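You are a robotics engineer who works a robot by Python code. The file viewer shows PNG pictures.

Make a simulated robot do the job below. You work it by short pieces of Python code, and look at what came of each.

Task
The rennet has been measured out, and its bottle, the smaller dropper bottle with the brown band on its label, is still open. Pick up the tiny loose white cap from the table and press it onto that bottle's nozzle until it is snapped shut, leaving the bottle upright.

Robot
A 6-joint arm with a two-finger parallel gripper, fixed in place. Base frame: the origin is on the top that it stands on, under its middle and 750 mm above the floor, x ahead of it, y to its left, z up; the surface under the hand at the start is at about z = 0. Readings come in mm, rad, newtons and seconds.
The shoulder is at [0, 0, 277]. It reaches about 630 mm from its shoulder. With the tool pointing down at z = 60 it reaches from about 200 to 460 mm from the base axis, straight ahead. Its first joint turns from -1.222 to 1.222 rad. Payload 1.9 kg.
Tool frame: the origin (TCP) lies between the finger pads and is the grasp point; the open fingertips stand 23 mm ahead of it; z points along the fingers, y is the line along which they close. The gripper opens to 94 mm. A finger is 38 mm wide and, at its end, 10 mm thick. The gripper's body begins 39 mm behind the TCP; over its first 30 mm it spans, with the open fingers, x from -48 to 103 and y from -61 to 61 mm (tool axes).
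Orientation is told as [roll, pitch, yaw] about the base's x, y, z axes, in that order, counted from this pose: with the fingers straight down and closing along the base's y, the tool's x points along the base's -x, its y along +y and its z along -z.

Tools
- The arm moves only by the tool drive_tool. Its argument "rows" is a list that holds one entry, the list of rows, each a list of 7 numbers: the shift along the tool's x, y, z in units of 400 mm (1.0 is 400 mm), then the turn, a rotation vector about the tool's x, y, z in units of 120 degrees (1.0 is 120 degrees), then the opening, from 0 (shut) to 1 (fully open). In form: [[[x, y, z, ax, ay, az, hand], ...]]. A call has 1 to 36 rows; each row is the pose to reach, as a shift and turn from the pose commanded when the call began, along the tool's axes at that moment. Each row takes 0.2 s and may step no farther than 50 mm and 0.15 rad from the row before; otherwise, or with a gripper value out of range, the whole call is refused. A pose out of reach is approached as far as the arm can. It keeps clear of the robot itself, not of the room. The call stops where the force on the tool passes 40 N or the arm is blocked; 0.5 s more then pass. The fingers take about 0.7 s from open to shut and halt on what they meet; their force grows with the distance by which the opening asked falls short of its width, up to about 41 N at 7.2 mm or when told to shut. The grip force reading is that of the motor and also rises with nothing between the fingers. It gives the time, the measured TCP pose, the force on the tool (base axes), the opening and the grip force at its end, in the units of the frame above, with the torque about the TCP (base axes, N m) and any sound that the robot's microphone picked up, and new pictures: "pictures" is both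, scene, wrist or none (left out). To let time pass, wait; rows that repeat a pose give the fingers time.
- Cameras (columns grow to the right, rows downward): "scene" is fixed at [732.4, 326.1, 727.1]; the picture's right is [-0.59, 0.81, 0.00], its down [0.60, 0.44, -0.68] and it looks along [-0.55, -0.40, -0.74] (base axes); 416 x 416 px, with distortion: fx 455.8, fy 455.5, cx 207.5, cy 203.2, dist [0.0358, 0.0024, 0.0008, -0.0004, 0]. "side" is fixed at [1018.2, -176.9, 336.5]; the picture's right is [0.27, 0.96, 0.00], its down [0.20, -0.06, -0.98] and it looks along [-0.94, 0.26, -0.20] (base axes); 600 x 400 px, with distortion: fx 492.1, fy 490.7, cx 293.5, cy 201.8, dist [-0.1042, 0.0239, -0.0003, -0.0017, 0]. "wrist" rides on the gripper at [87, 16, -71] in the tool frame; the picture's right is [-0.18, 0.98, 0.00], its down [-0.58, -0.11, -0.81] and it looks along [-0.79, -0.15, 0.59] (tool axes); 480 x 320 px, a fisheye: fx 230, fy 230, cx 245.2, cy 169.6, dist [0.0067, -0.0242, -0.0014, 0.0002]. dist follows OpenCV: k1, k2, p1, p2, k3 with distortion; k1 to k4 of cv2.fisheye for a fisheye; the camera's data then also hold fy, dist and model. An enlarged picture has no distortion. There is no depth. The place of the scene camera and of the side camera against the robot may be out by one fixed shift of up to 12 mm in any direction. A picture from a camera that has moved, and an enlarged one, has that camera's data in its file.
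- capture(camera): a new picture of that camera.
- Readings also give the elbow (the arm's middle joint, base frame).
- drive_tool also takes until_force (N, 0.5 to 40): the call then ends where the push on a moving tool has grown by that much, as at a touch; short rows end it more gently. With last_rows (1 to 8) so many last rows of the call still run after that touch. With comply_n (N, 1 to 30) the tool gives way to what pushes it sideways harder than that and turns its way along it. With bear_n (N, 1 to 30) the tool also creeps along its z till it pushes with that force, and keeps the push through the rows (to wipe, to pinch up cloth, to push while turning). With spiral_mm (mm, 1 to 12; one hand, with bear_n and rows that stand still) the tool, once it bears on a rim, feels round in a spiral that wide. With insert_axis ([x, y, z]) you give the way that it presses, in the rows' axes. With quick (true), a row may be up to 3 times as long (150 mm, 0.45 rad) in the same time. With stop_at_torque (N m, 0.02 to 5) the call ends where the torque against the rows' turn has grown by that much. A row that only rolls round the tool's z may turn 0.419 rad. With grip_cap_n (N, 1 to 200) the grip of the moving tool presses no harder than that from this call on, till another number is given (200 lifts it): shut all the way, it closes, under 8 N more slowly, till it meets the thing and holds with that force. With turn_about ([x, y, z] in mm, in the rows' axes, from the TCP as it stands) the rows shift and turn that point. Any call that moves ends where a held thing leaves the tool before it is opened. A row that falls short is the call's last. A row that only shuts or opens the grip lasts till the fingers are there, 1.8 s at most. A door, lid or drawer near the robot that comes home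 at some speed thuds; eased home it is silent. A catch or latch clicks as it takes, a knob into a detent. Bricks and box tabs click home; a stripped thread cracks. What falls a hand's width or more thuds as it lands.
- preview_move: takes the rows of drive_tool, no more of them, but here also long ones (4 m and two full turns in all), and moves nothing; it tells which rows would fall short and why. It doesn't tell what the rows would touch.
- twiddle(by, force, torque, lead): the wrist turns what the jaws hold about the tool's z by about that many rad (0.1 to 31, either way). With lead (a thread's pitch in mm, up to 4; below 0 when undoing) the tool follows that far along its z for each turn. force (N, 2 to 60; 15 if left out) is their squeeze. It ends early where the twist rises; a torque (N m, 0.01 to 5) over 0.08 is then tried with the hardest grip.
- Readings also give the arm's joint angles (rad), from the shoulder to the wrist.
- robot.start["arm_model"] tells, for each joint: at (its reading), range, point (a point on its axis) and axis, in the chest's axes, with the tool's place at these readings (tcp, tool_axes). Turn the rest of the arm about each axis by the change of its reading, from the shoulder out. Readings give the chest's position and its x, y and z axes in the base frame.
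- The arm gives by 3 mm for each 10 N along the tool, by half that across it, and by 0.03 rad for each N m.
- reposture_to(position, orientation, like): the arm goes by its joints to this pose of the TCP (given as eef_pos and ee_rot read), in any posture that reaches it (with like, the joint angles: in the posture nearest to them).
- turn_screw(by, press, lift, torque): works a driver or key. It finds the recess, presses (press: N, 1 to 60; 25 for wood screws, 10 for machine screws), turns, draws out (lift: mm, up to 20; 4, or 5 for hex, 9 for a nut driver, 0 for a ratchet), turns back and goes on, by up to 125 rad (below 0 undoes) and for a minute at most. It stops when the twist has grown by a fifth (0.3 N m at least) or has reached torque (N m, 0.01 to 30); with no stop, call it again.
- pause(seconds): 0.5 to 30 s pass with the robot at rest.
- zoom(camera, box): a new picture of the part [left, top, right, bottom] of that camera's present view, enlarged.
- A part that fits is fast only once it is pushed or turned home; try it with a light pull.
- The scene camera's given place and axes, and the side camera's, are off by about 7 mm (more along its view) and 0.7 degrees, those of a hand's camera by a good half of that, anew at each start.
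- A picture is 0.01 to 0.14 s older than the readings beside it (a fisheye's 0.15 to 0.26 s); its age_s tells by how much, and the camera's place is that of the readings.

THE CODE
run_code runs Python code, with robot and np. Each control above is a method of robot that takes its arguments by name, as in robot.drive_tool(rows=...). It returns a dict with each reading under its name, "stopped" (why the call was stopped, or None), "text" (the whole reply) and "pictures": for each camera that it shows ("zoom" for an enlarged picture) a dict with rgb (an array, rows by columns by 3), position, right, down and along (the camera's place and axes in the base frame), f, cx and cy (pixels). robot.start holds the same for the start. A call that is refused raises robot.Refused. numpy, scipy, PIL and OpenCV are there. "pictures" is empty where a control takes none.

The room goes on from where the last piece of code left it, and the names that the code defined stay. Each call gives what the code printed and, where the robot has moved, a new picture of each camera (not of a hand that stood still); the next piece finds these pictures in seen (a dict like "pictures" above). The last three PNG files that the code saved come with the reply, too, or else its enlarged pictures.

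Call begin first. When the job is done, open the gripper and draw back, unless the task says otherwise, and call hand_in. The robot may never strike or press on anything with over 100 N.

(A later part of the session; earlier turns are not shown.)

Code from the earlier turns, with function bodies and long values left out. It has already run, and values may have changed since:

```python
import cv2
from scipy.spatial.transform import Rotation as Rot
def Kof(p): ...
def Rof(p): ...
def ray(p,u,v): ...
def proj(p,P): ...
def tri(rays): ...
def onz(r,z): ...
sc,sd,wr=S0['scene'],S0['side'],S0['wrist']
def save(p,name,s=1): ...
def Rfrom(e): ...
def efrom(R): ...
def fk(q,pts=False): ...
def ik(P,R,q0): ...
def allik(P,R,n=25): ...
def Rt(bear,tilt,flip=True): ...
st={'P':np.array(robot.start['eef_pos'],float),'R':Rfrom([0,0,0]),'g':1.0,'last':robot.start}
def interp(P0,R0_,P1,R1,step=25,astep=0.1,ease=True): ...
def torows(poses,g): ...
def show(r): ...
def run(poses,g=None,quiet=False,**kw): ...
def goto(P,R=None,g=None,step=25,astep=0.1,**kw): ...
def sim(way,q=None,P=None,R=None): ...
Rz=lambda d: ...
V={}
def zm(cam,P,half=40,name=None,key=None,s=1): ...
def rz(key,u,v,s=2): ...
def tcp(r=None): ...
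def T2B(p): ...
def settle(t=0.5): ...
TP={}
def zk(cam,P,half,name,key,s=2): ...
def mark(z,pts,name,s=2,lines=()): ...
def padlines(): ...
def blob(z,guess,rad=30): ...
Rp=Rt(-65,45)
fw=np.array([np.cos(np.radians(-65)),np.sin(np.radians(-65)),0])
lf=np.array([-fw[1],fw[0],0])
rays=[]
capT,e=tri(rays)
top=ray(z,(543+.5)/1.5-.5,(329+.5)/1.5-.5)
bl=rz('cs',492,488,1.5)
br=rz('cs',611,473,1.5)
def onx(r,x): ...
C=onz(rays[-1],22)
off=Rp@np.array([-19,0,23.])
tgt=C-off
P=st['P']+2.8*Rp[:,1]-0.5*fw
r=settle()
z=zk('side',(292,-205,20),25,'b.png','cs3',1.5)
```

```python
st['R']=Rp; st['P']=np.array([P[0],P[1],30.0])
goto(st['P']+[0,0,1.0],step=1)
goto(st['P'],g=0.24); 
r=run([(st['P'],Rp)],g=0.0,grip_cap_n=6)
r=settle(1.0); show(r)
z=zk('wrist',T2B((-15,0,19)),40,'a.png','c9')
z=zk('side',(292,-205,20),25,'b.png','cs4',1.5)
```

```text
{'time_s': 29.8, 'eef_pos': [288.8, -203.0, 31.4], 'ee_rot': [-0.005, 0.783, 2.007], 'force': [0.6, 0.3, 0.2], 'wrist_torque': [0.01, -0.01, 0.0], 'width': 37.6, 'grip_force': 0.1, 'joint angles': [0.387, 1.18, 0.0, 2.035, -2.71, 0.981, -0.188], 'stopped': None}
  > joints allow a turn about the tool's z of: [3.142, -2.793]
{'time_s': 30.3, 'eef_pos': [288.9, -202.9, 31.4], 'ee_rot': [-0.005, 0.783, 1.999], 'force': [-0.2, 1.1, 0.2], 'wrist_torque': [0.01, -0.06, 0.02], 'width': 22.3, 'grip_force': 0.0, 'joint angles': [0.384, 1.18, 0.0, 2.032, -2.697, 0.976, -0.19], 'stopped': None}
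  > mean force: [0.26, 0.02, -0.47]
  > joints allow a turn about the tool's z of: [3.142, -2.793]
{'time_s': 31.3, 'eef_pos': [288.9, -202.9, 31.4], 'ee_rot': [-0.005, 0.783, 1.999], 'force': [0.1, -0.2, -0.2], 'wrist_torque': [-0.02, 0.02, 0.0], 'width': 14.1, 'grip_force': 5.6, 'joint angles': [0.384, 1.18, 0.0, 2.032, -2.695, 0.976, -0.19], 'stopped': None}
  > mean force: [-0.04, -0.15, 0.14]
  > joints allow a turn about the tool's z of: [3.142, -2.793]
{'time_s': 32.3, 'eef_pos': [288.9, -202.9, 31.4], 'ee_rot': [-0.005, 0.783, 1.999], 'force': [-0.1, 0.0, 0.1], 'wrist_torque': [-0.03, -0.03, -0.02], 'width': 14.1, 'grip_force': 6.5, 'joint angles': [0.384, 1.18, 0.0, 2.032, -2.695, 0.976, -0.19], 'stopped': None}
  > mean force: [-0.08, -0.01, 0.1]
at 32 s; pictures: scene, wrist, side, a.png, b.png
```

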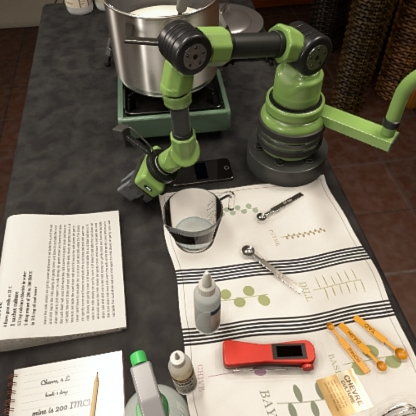

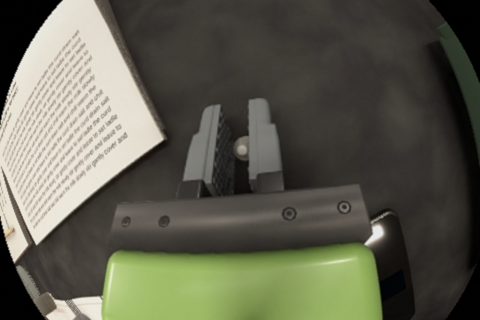

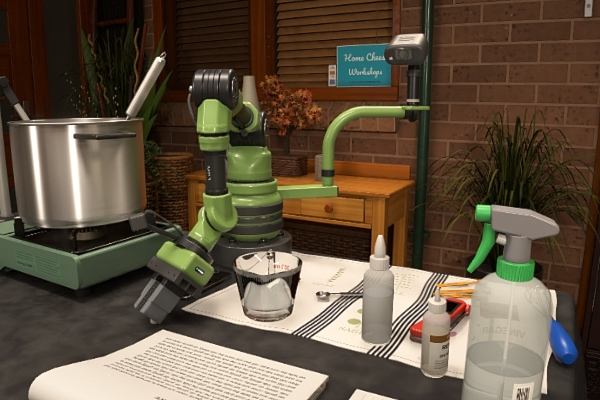

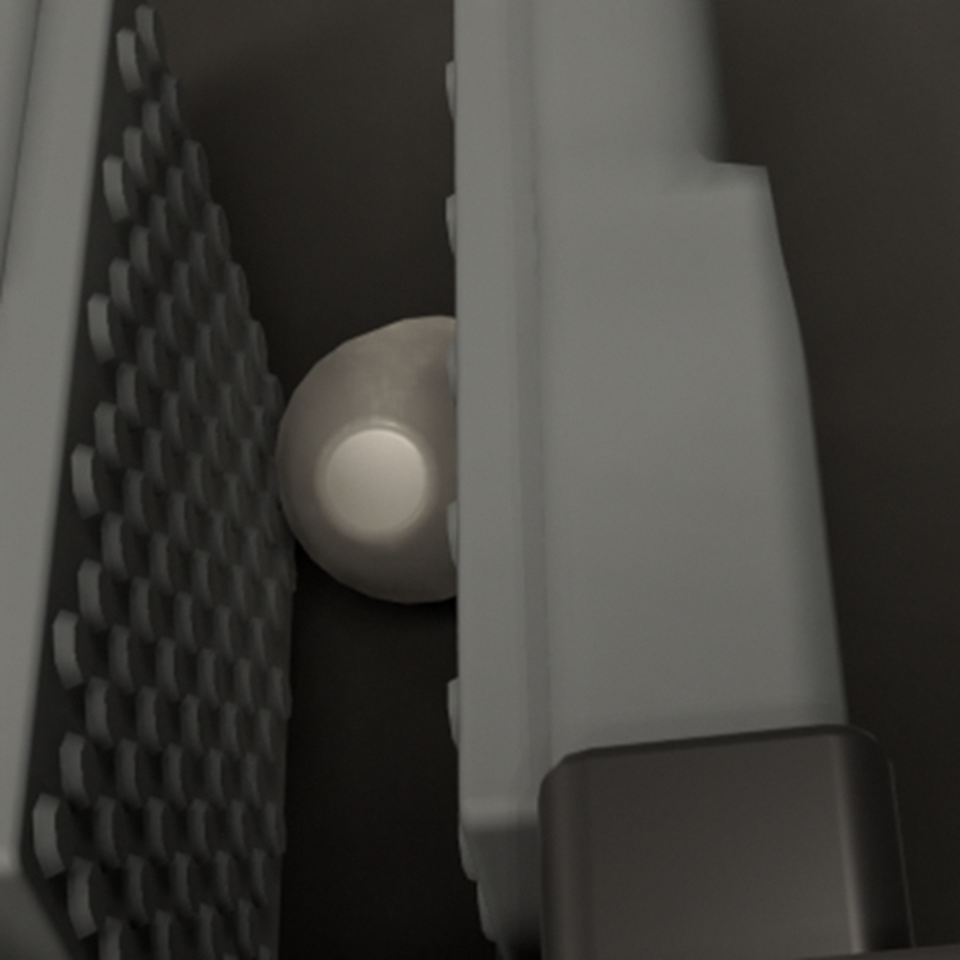

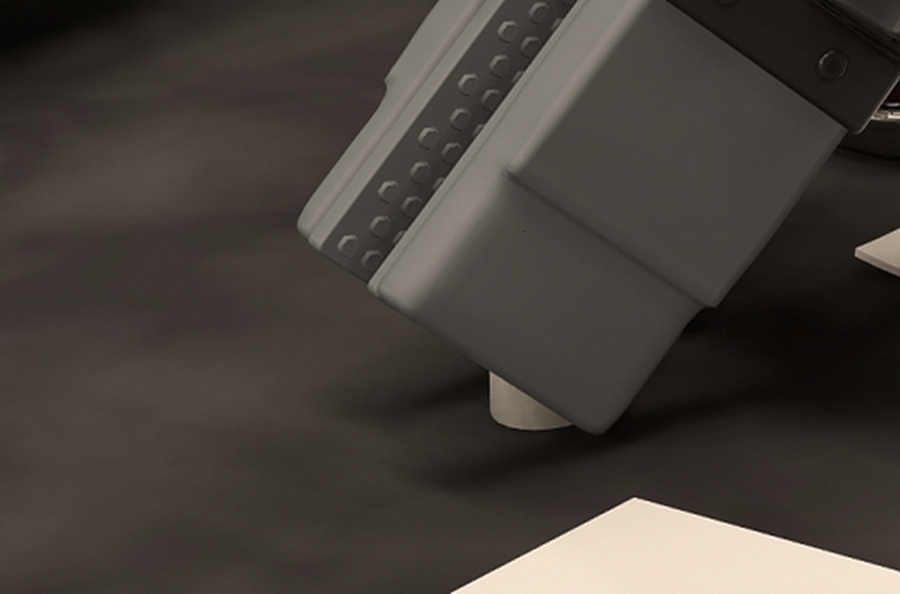

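```python
r=run([(st['P'],Rp)]*3,g=0.0,grip_cap_n=30)
settle()
z=zk('wrist',T2B((-15,0,19)),40,'a.png','c10')
goto(st['P']+[0,0,15],step=3,quiet=True)
goto(st['P']+[0,0,55],step=12); settle()
z=zk('wrist',T2B((-15,0,19)),40,'b.png','c11')
z=zk('side',T2B((-15,0,19))+[0,10,0],25,'c.png','cs5',1.5)
```

```text
{'time_s': 33.0, 'eef_pos': [288.9, -202.9, 31.4], 'ee_rot': [-0.005, 0.783, 1.999], 'force': [0.5, 0.0, -0.5], 'wrist_torque': [0.01, -0.01, 0.0], 'width': 13.3, 'grip_force': 24.1, 'joint angles': [0.384, 1.18, 0.0, 2.032, -2.695, 0.976, -0.19], 'stopped': None}
  > mean force: [-0.16, 0.21, 0.18]
  > joints allow a turn about the tool's z of: [3.142, -2.793]
{'time_s': 36.4, 'eef_pos': [288.0, -203.7, 101.7], 'ee_rot': [-0.005, 0.783, 1.999], 'force': [0.2, -0.3, 0.0], 'wrist_torque': [-0.03, 0.05, 0.04], 'width': 13.3, 'grip_force': 24.0, 'joint angles': [0.386, 0.895, 0.0, 2.164, -2.553, 0.843, -0.3], 'stopped': None}
  > joints allow a turn about the tool's z of: [3.316, -2.618]
at 37 s; pictures: scene, wrist, side, a.png, b.png, c.png
```

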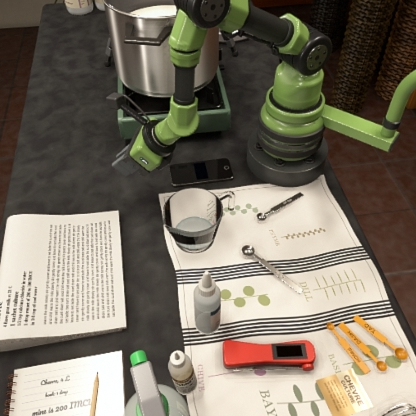

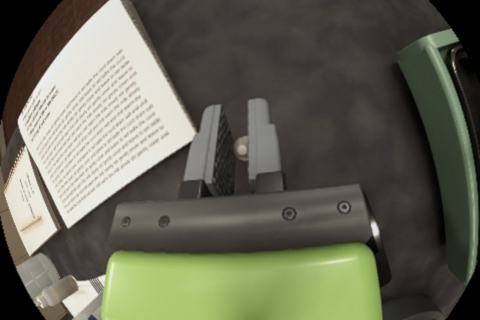

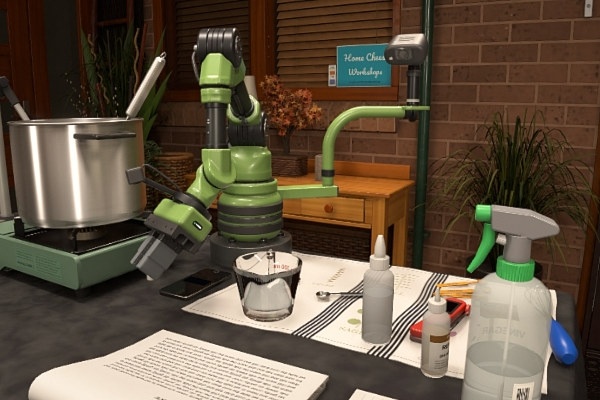

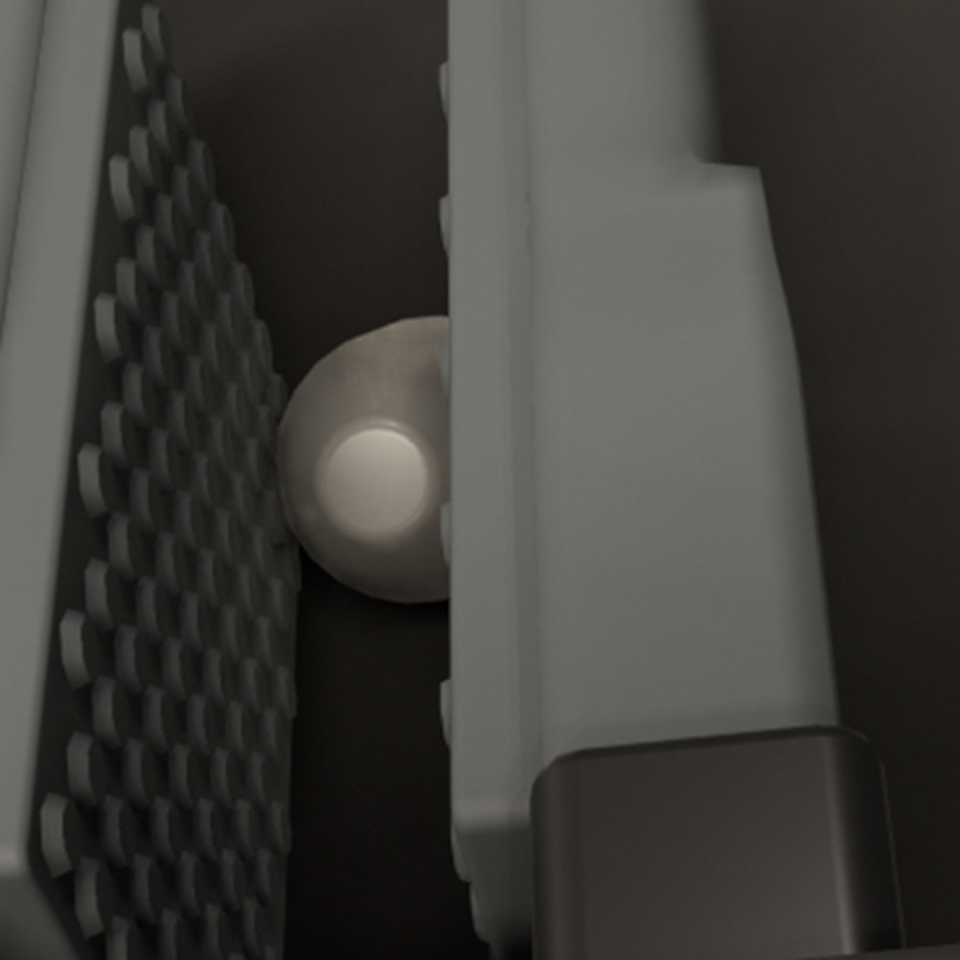

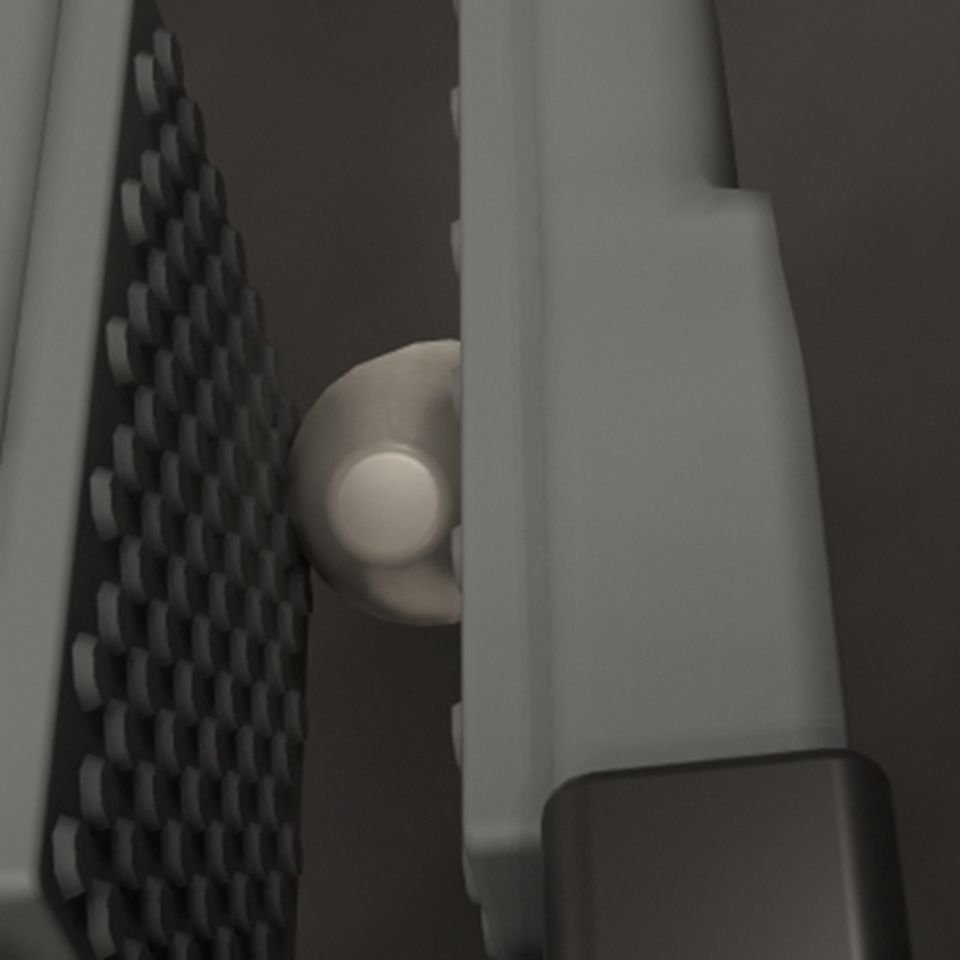

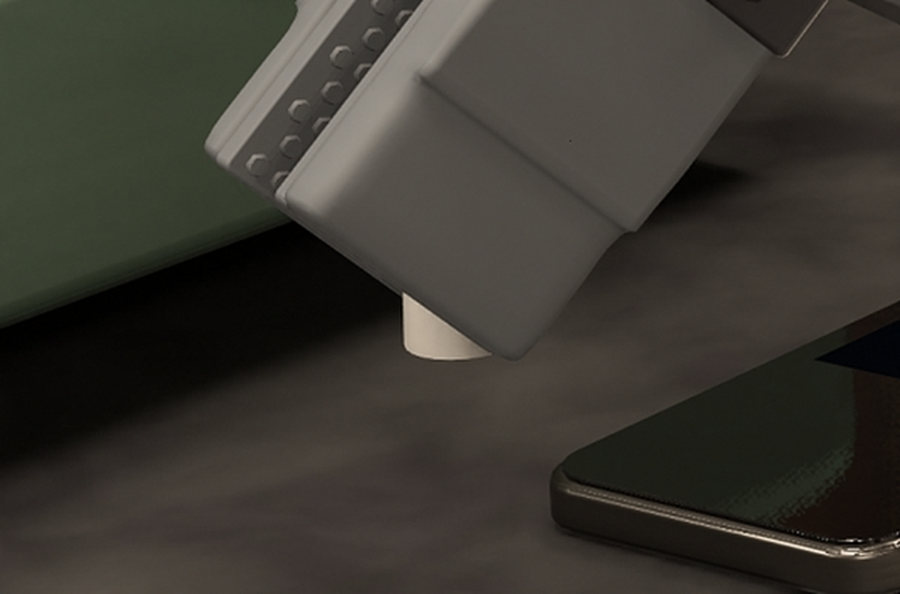

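```python
goto((290,-195,160),Rt(-65,45),quiet=True)
goto((345,-110,230),Rt(-55,45),quiet=True)
goto((430,60,260),Rt(-25,45),quiet=True)
Rn=Rt(-10,45); fn=np.array([np.cos(np.radians(-10)),np.sin(np.radians(-10)),0]); ln=np.array([-fn[1],fn[0],0])
goto((495,134,225),Rn,step=15); settle()
N=np.array([542.5,127.5,120.5])
z=zk('wrist',N,40,None,'n3'); mark(z,[N],'a.png')
z=zk('side',(540,135,220),110,'b.png','ov',1.5)
z=zk('scene',(520,135,200),80,'c.png','ov2',2)
```

```text
{'time_s': 43.8, 'eef_pos': [494.2, 133.7, 225.7], 'ee_rot': [0.005, 0.785, 2.974], 'force': [0.7, 0.5, -0.3], 'wrist_torque': [0.04, 0.0, 0.02], 'width': 13.3, 'grip_force': 24.3, 'joint angles': [-0.387, 0.911, 0.0, 1.145, -0.988, 0.625, -2.136], 'stopped': None}
  > joints allow a turn about the tool's z of: [5.061, -0.873]
at 44 s; pictures: scene, wrist, side, a.png, b.png, c.png
```

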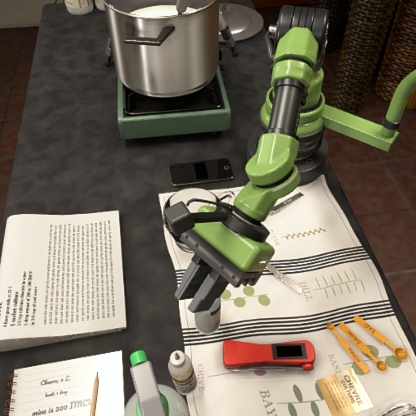

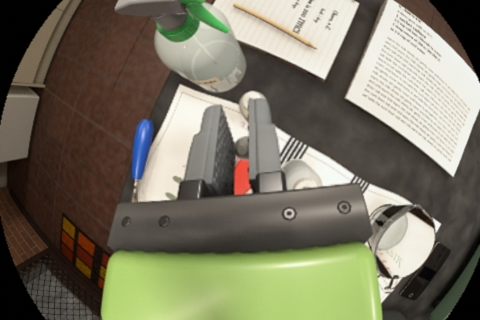

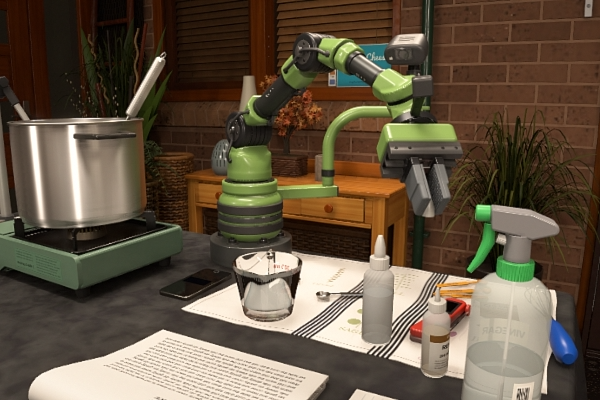

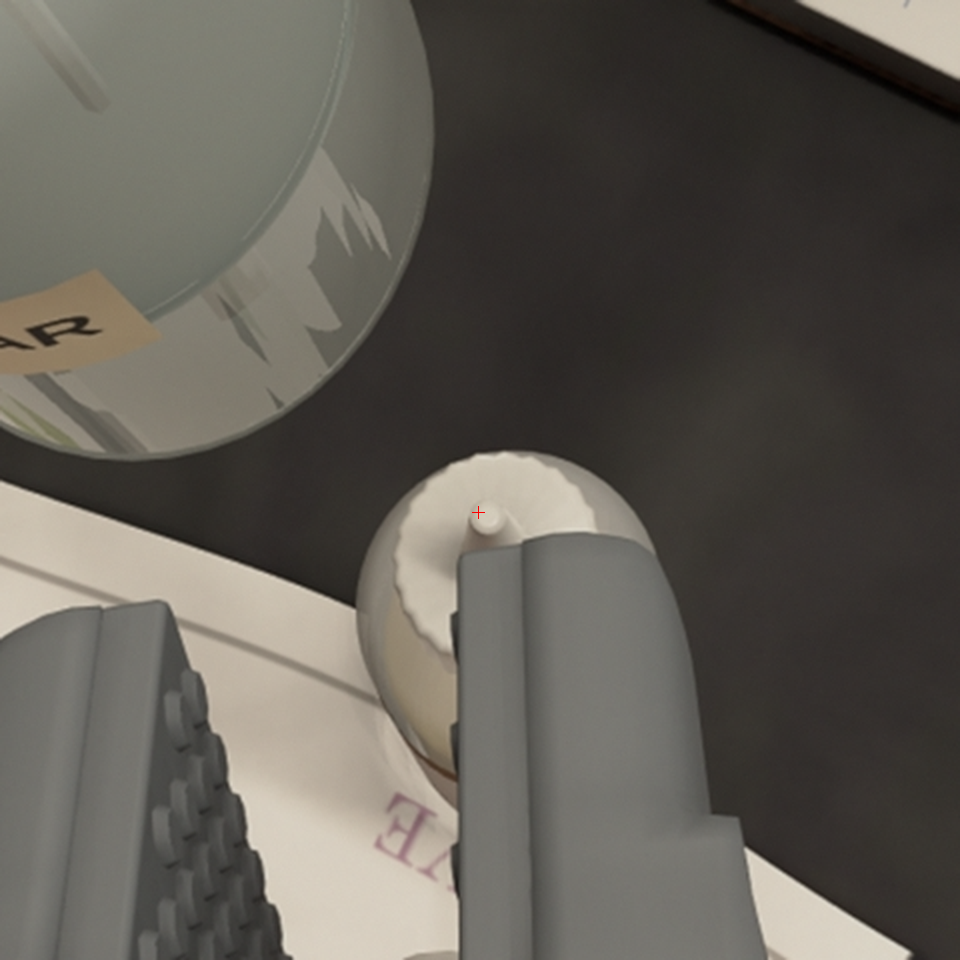

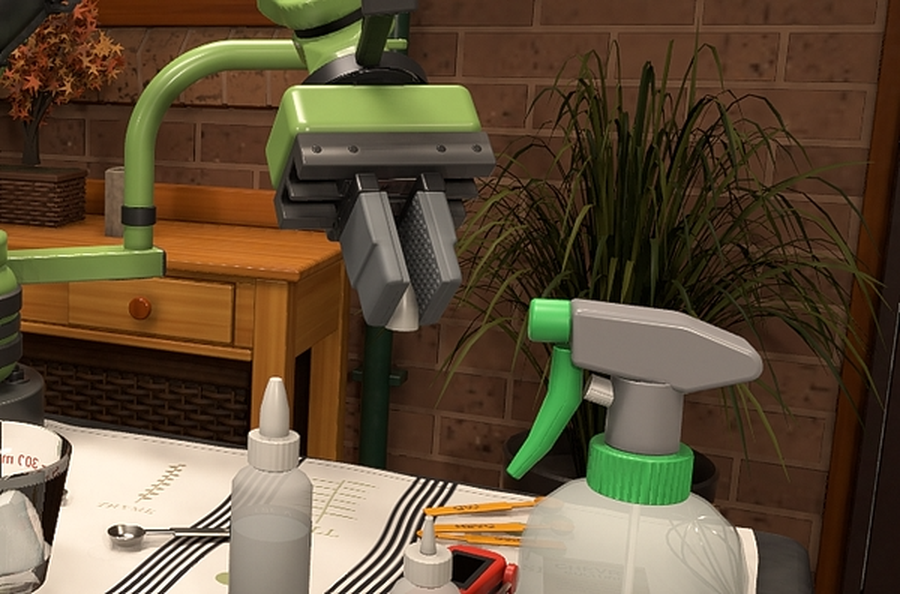

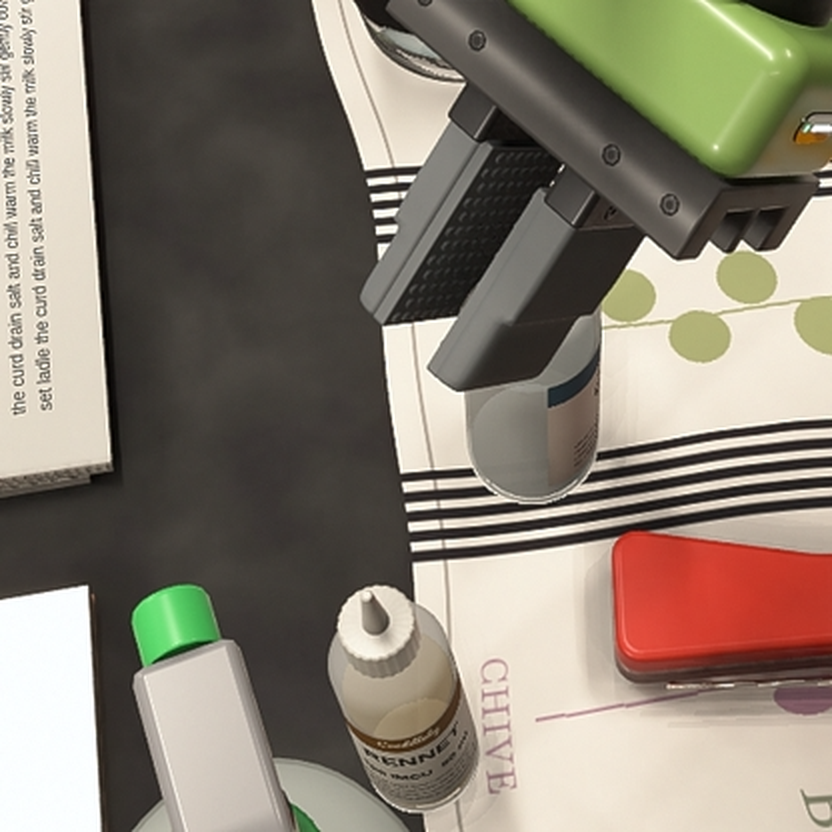

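```python
# nominal camera in tool frame
w0=robot.start['pictures']['wrist']
Rct=(Rof(w0)@Rfrom(robot.start['ee_rot']))   # rows: cam axes in tool frame
pct=np.array([87,16,-71.])
print(Rct, Rfrom(robot.start['ee_rot']).T@(w0['position']-np.array(robot.start['eef_pos'])))
def tray(key,u,v,s=2):
    p=V[key]; u=(u+.5)/s-.5; v=(v+.5)/s-.5
    d=np.array([(u-p['cx'])/p['f'],(v-p['cy'])/p['f'],1]); d/=np.linalg.norm(d)
    return Rct.T@d
# level frame L: forward,left,up about the TCP
Lt=Rt(0,45)
def lray(key,u,v,s=2): return Lt@pct, Lt@tray(key,u,v,s)
capL=onz(lray('c11',387,502),21.5-31); print('cap top in level frame',capL, onz(lray('c10',375,479),21.5-31))
Bn=np.array([fn,ln,[0,0,1]]).T
goto(N-20*fn-6*ln-Bn@np.r_[capL[:2],0]+[0,0,31+20],Rn,step=10); settle(); print(st['P'])
z=zk('wrist',N,40,None,'n4'); mark(z,[N],'a.png')
z=zk('side',N+[0,0,18],25,'b.png','s4',1.5)
z=zk('scene',(535,135,170),70,'c.png','ov3',2)
```

```text
[[-0.18  0.98  0.  ]
 [-0.58 -0.11 -0.81]
 [-0.79 -0.15  0.59]] [ 87.5   14.17 -71.69]
cap top in level frame [ 4.34  2.49 -9.5 ] [ 4.3  2.5 -9.5]
{'time_s': 46.0, 'eef_pos': [517.3, 123.0, 171.0], 'ee_rot': [0.005, 0.785, 2.974], 'force': [-0.5, 0.1, 0.5], 'wrist_torque': [-0.01, -0.02, 0.04], 'width': 13.3, 'grip_force': 23.6, 'joint angles': [-0.344, 1.094, 0.0, 1.025, -1.028, 0.543, -2.068], 'stopped': None}
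  > joints allow a turn about the tool's z of: [5.061, -0.873]
[517.05 123.37 171.5 ]
at 47 s; pictures: scene, wrist, side, a.png, b.png, c.png
```

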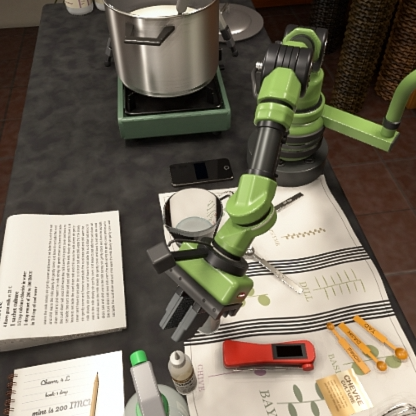

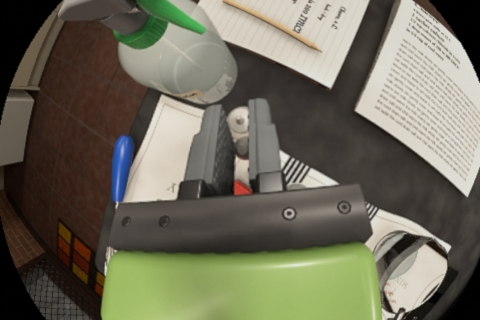

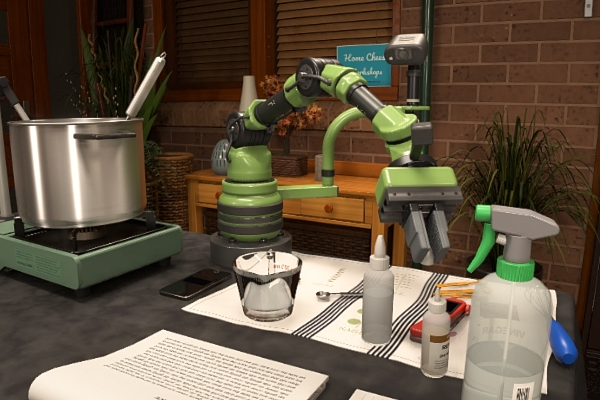

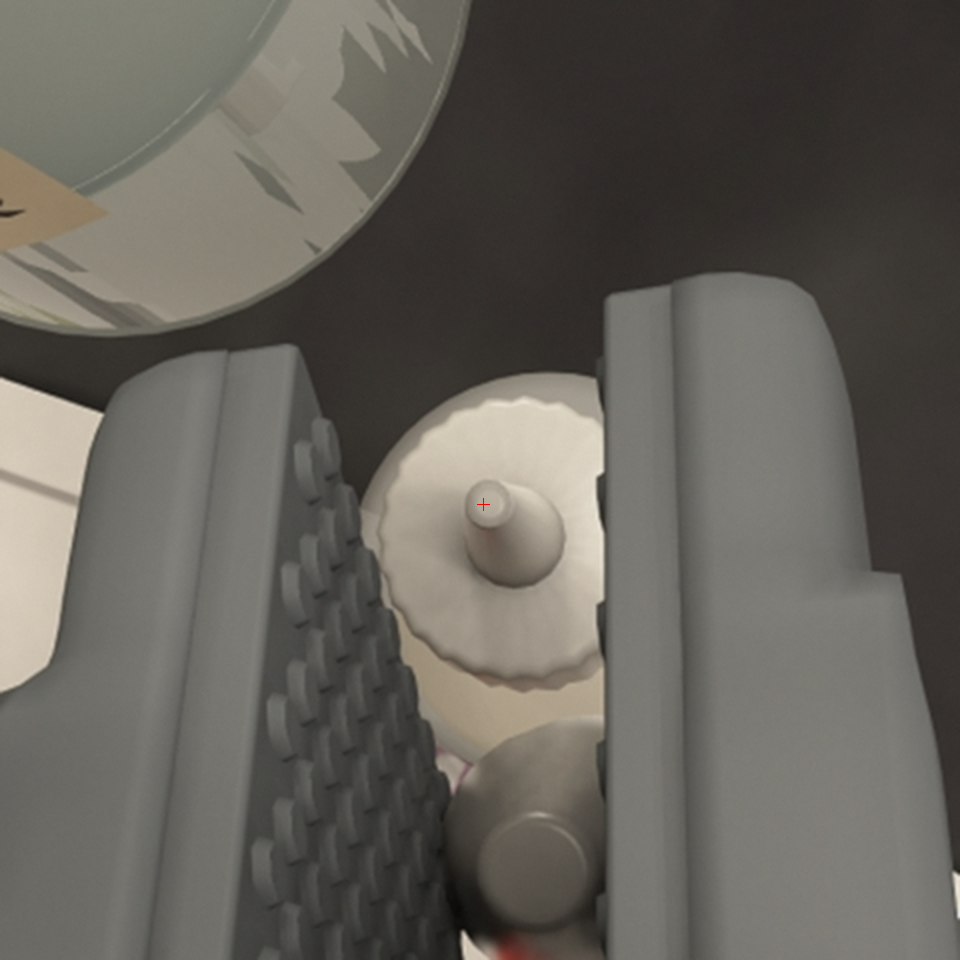

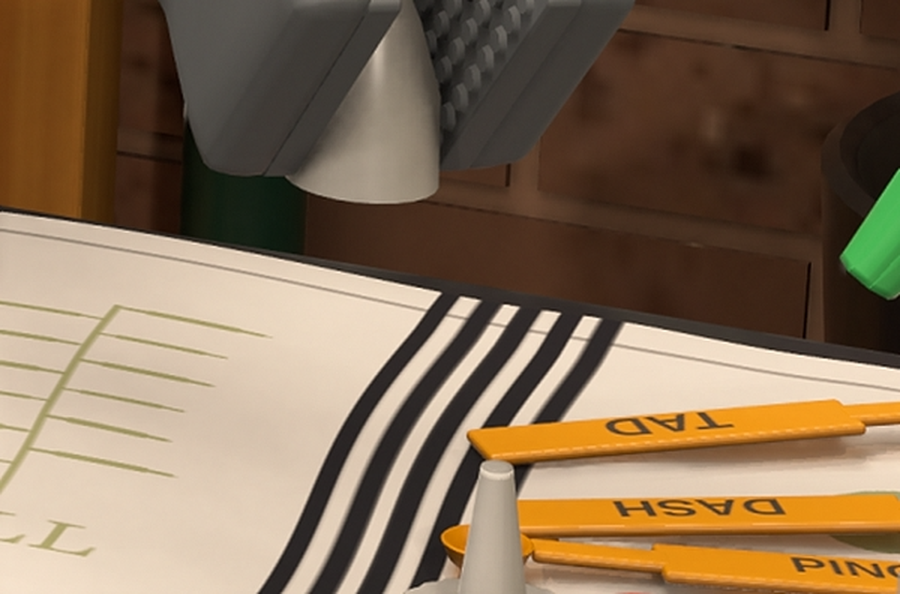

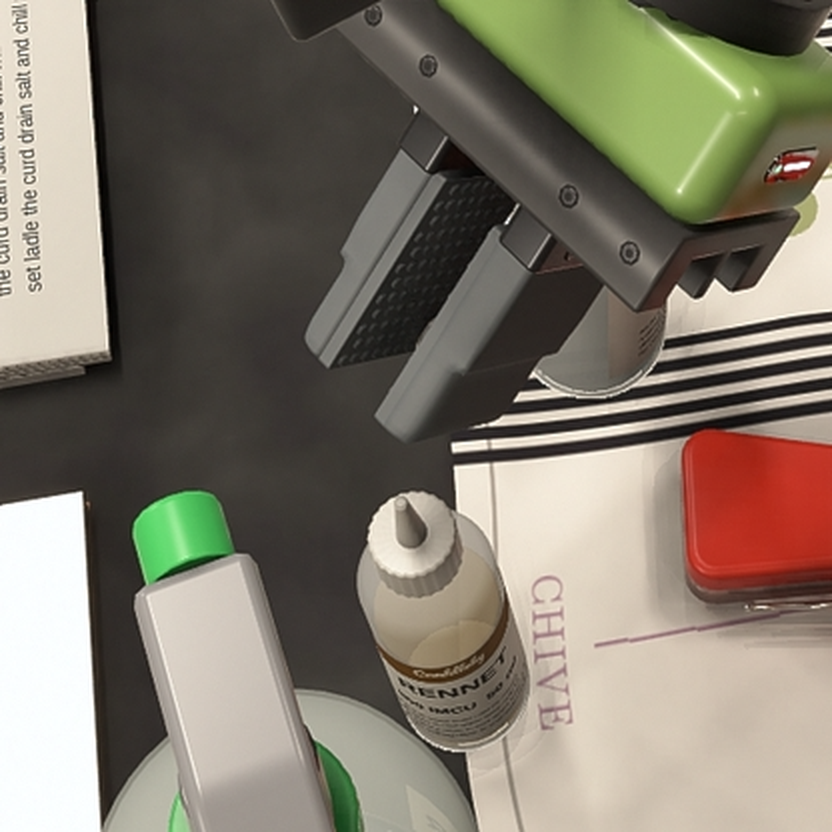

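```python
def circ(c,r,n=40): return [np.array(c)+r*np.array([np.cos(a),np.sin(a),0]) for a in np.linspace(0,2*np.pi,n)]
def rel(wk,capw,nozw,sk,caps,nozs,nozdz=0):
    # nozzle feature in level frame from wrist ray + side ray (side ray anchored so that it passes the cap base)
    capT_=onz(lray(wk,*capw),-9.5); capB=capT_-[0,0,21.5]
    capBw=st['P']+Bn@capB
    o,d=rz(sk,*caps,1.5); t=(capBw-o)@d; shift=capBw-(o+t*d)
    o2,d2=rz(sk,*nozs,1.5)
    ow,dw=lray(wk,*nozw)
    X,e=tri([(o2+shift,d2),(st['P']+Bn@ow,Bn@dw)])
    return Bn.T@(X-capBw),X,capBw,shift,e
D,X,cB,sh,e=rel('n4',(533,871),(489,503),'s4',(363,180),(497,467)); print(D,X,cB,sh,e)
mark(V['s4'],[cB-sh,X-sh],'a.png',1.5,[circ(cB-sh,7.6),circ(cB-sh+[0,0,10],7.5),circ(X-sh-[0,0,17],10.7),circ(X-sh,1.7)])
print('collar ctr',onz(lray('n4',517,537),X[2]-17.5-st['P'][2]),'tip',onz(lray('n4',489,503),X[2]-st['P'][2]))
```

```text
[ 21.34   6.89 -23.31] [544.02 128.24 117.19] [521.81 125.17 140.5 ] [-1.05 -3.84 -3.41] [0.32384559305574034, 0.3238455930557012]
collar ctr [ 24.5   10.15 -71.81] tip [ 25.61   9.17 -54.31]
at 47 s; pictures: a.png
```

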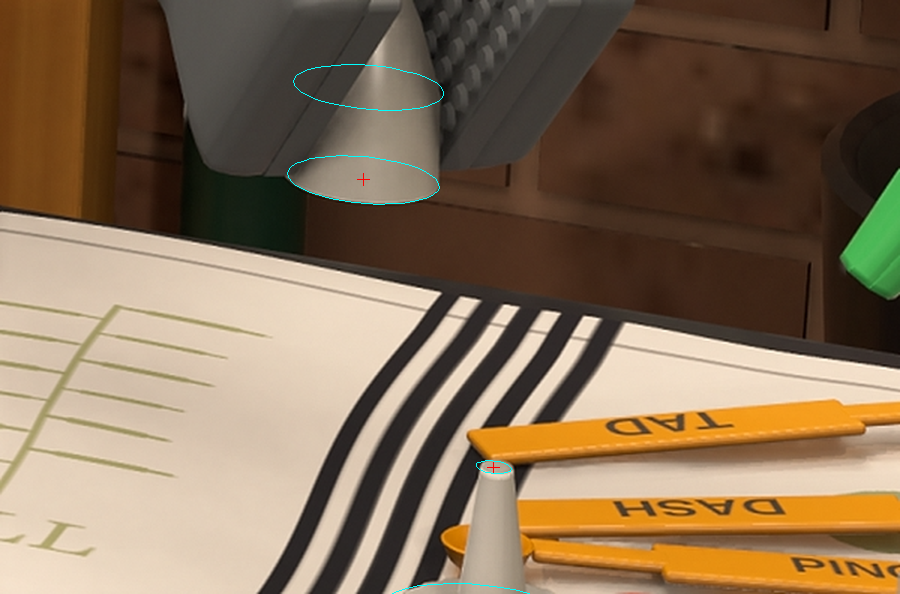

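```python
z1=zk('scene',(535,135,65),32,None,'b1'); z2=zk('side',(538,133,62),45,None,'b2')
save(z1,'a.png',2.4); save(z2,'b.png',2)
print(z1['rgb'].shape,z2['rgb'].shape)
```

```text
(416, 416, 3) (396, 600, 3)
at 47 s; pictures: a.png, b.png
```

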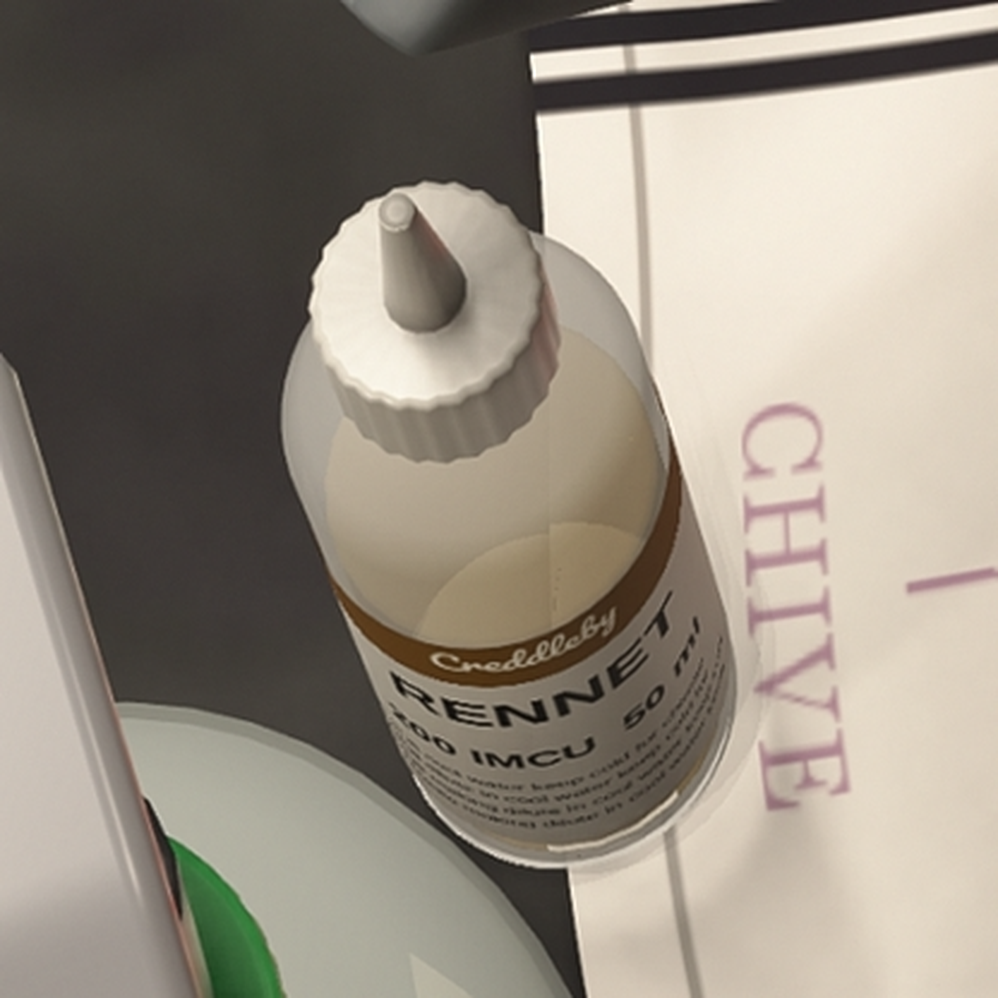

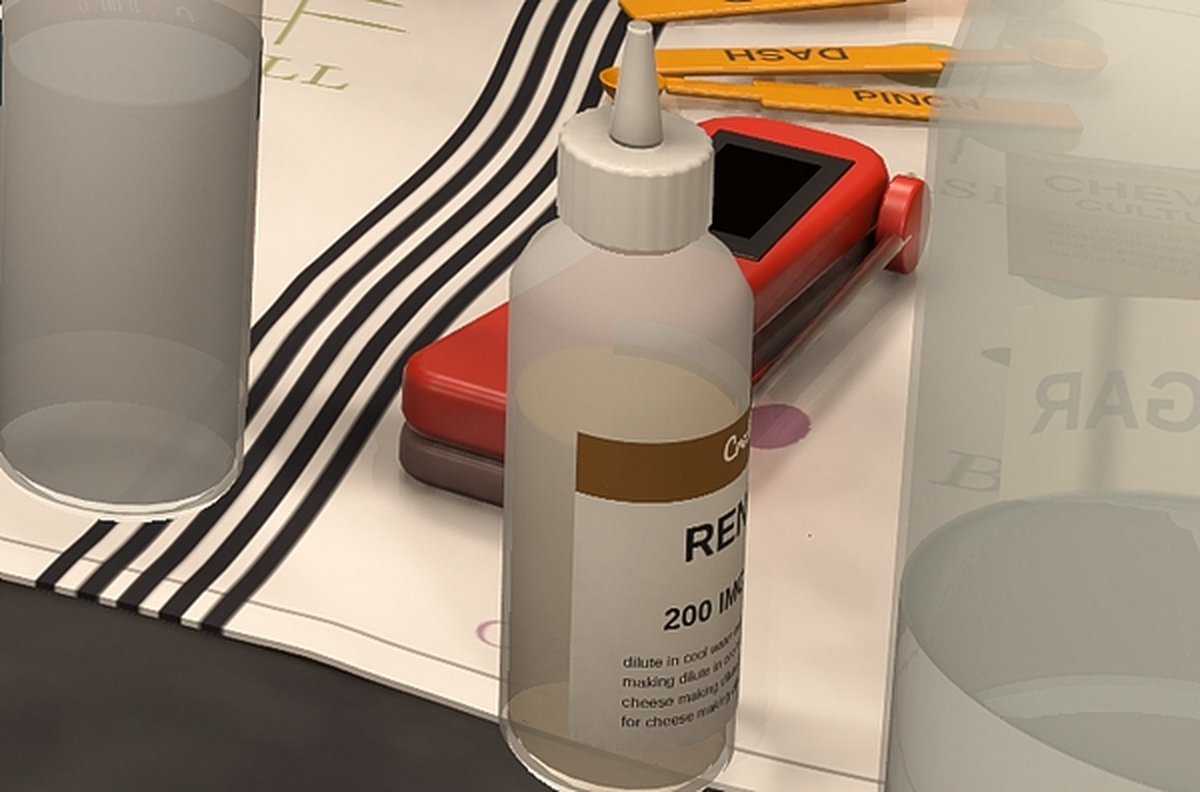

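```python
def plane(key,a,b,s):
    n=np.cross(rz(key,*a,s)[1],rz(key,*b,s)[1]); return n/np.linalg.norm(n)
n1=plane('b1',(398,211),(576,712),2.4); n2=plane('b2',(640,26),(618,735),2)
ax=np.cross(n1,n2); ax/=np.linalg.norm(ax)*np.sign(ax[2]); print('axis',np.round(ax*100,2),np.degrees(np.arccos(ax[2])))
print(tri([rz('b1',398,211,2.4),rz('b2',640,26,2)]),tri([rz('b1',427,293,2.4),rz('b2',636,141,2)]),tri([rz('b1',576,712,2.4),rz('b2',618,735,2)]))
# wrist: vertical vanishing direction vs bottle axis in n1,n2
for k,a,b in [('n1',(490,421),(566,676)),('n2',(491,411),(507,535))]:
    n=plane(k,a,b,2); print(k,'angle of ax off plane',np.degrees(np.arcsin(n@ax)),'vertical off plane',np.degrees(np.arcsin(n[2])))
z2=zk('side',(428,110,80),55,None,'b3'); save(z2,'b.png',2)
# big bottle reference from start picture
n1b=np.cross(ray(sc,206.5,271)[1],ray(sc,208,320)[1]); n1b/=np.linalg.norm(n1b); print('big, scene',np.degrees(np.arcsin(n1b[2])),'rennet, scene',np.degrees(np.arcsin(n1[2])),'rennet side',np.degrees(np.arcsin(n2[2])))
```

```text
axis [ 6.44 -7.67 99.5 ] 5.750497004362203
(array([539.43, 131.37, 121.16]), [4.441926889753322, 4.441926889753372]) (array([538.25, 132.57, 103.38]), [4.544066214683713, 4.544066214683738]) (array([532.2 , 140.48,   5.7 ]), [4.025033595185774, 4.025033595185773])
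n1 angle of ax off plane -1.7694966822091642 vertical off plane 2.7586786279405517
n2 angle of ax off plane -0.18900293976200164 vertical off plane 3.6890683198974226
big, scene -0.9076493732034512 rennet, scene -5.4918126658013575 rennet side -1.730459775549206
at 47 s; pictures: b.png
```

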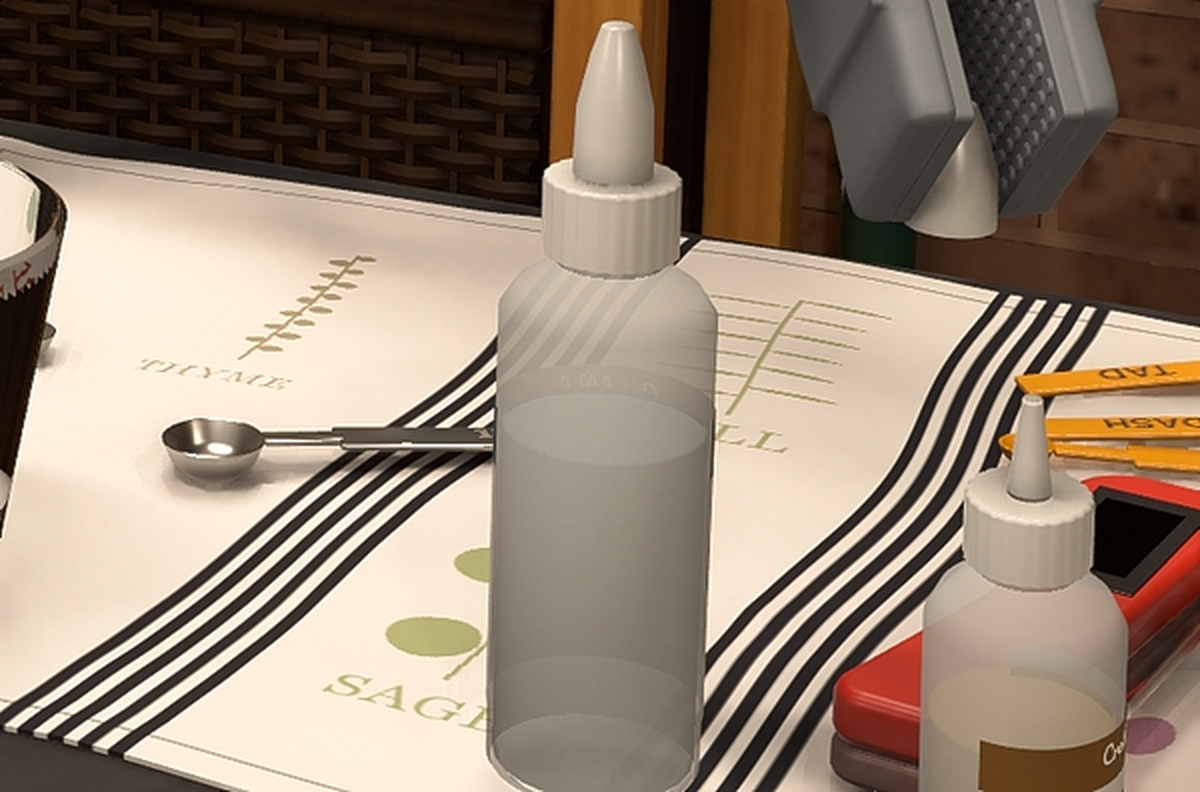

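```python
ax=np.array([0.054,-0.065,0.996]); ax/=np.linalg.norm(ax)
Ra=Rot.from_rotvec(np.cross([0,0,1],ax)/np.linalg.norm(np.cross([0,0,1],ax))*np.arccos(ax[2])).as_matrix()
Rn2=Ra@Rn; Bn=Ra@np.array([fn,ln,[0,0,1]]).T
capB=np.array([4.3,2.4,-31.0]); N=X.copy()
def pose_for(d): return N+Bn@np.array(d,float)-Bn@capB   # d: cap base relative to nozzle tip, in the bottle's frame
sim([(pose_for([-18,-3,10]),Rn2),(pose_for([0,0,5]),Rn2),(pose_for([0,0,-25]),Rn2)])
goto(pose_for([-17,-2,10]),Rn2,step=4,astep=0.02); settle()
z=zk('wrist',N,40,None,'n5'); mark(z,[N],'a.png')
z=zk('side',N+[0,4,8],25,'b.png','s5',1.5)
z=zk('scene',(560,135,200),90,'c.png','ov3',2)
```

```text
[523.37 124.09 159.19] [-0.32  1.16  0.    0.9  -0.78  0.57 -2.3 ] maxstep 0.13 err 0.0 min|q6| 0.55
[541.32 124.28 153.21] [-0.31  1.29  0.    0.63 -0.68  0.7  -2.5 ] maxstep 0.15 err 0.0 min|q6| 0.63
[539.7  126.23 123.32] [-0.31  1.36  0.    0.63 -0.72  0.64 -2.41] maxstep 0.05 err 0.0 min|q6| 0.64
{'time_s': 48.0, 'eef_pos': [524.5, 124.3, 158.5], 'ee_rot': [-0.073, 0.724, 2.922], 'force': [0.1, -0.2, -0.1], 'wrist_torque': [0.0, -0.01, 0.0], 'width': 13.3, 'grip_force': 23.3, 'joint angles': [-0.318, 1.161, 0.0, 0.899, -0.777, 0.564, -2.299], 'stopped': None}
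  > joints allow a turn about the tool's z of: [5.236, -0.698]
at 48 s; pictures: scene, wrist, side, a.png, b.png, c.png
```

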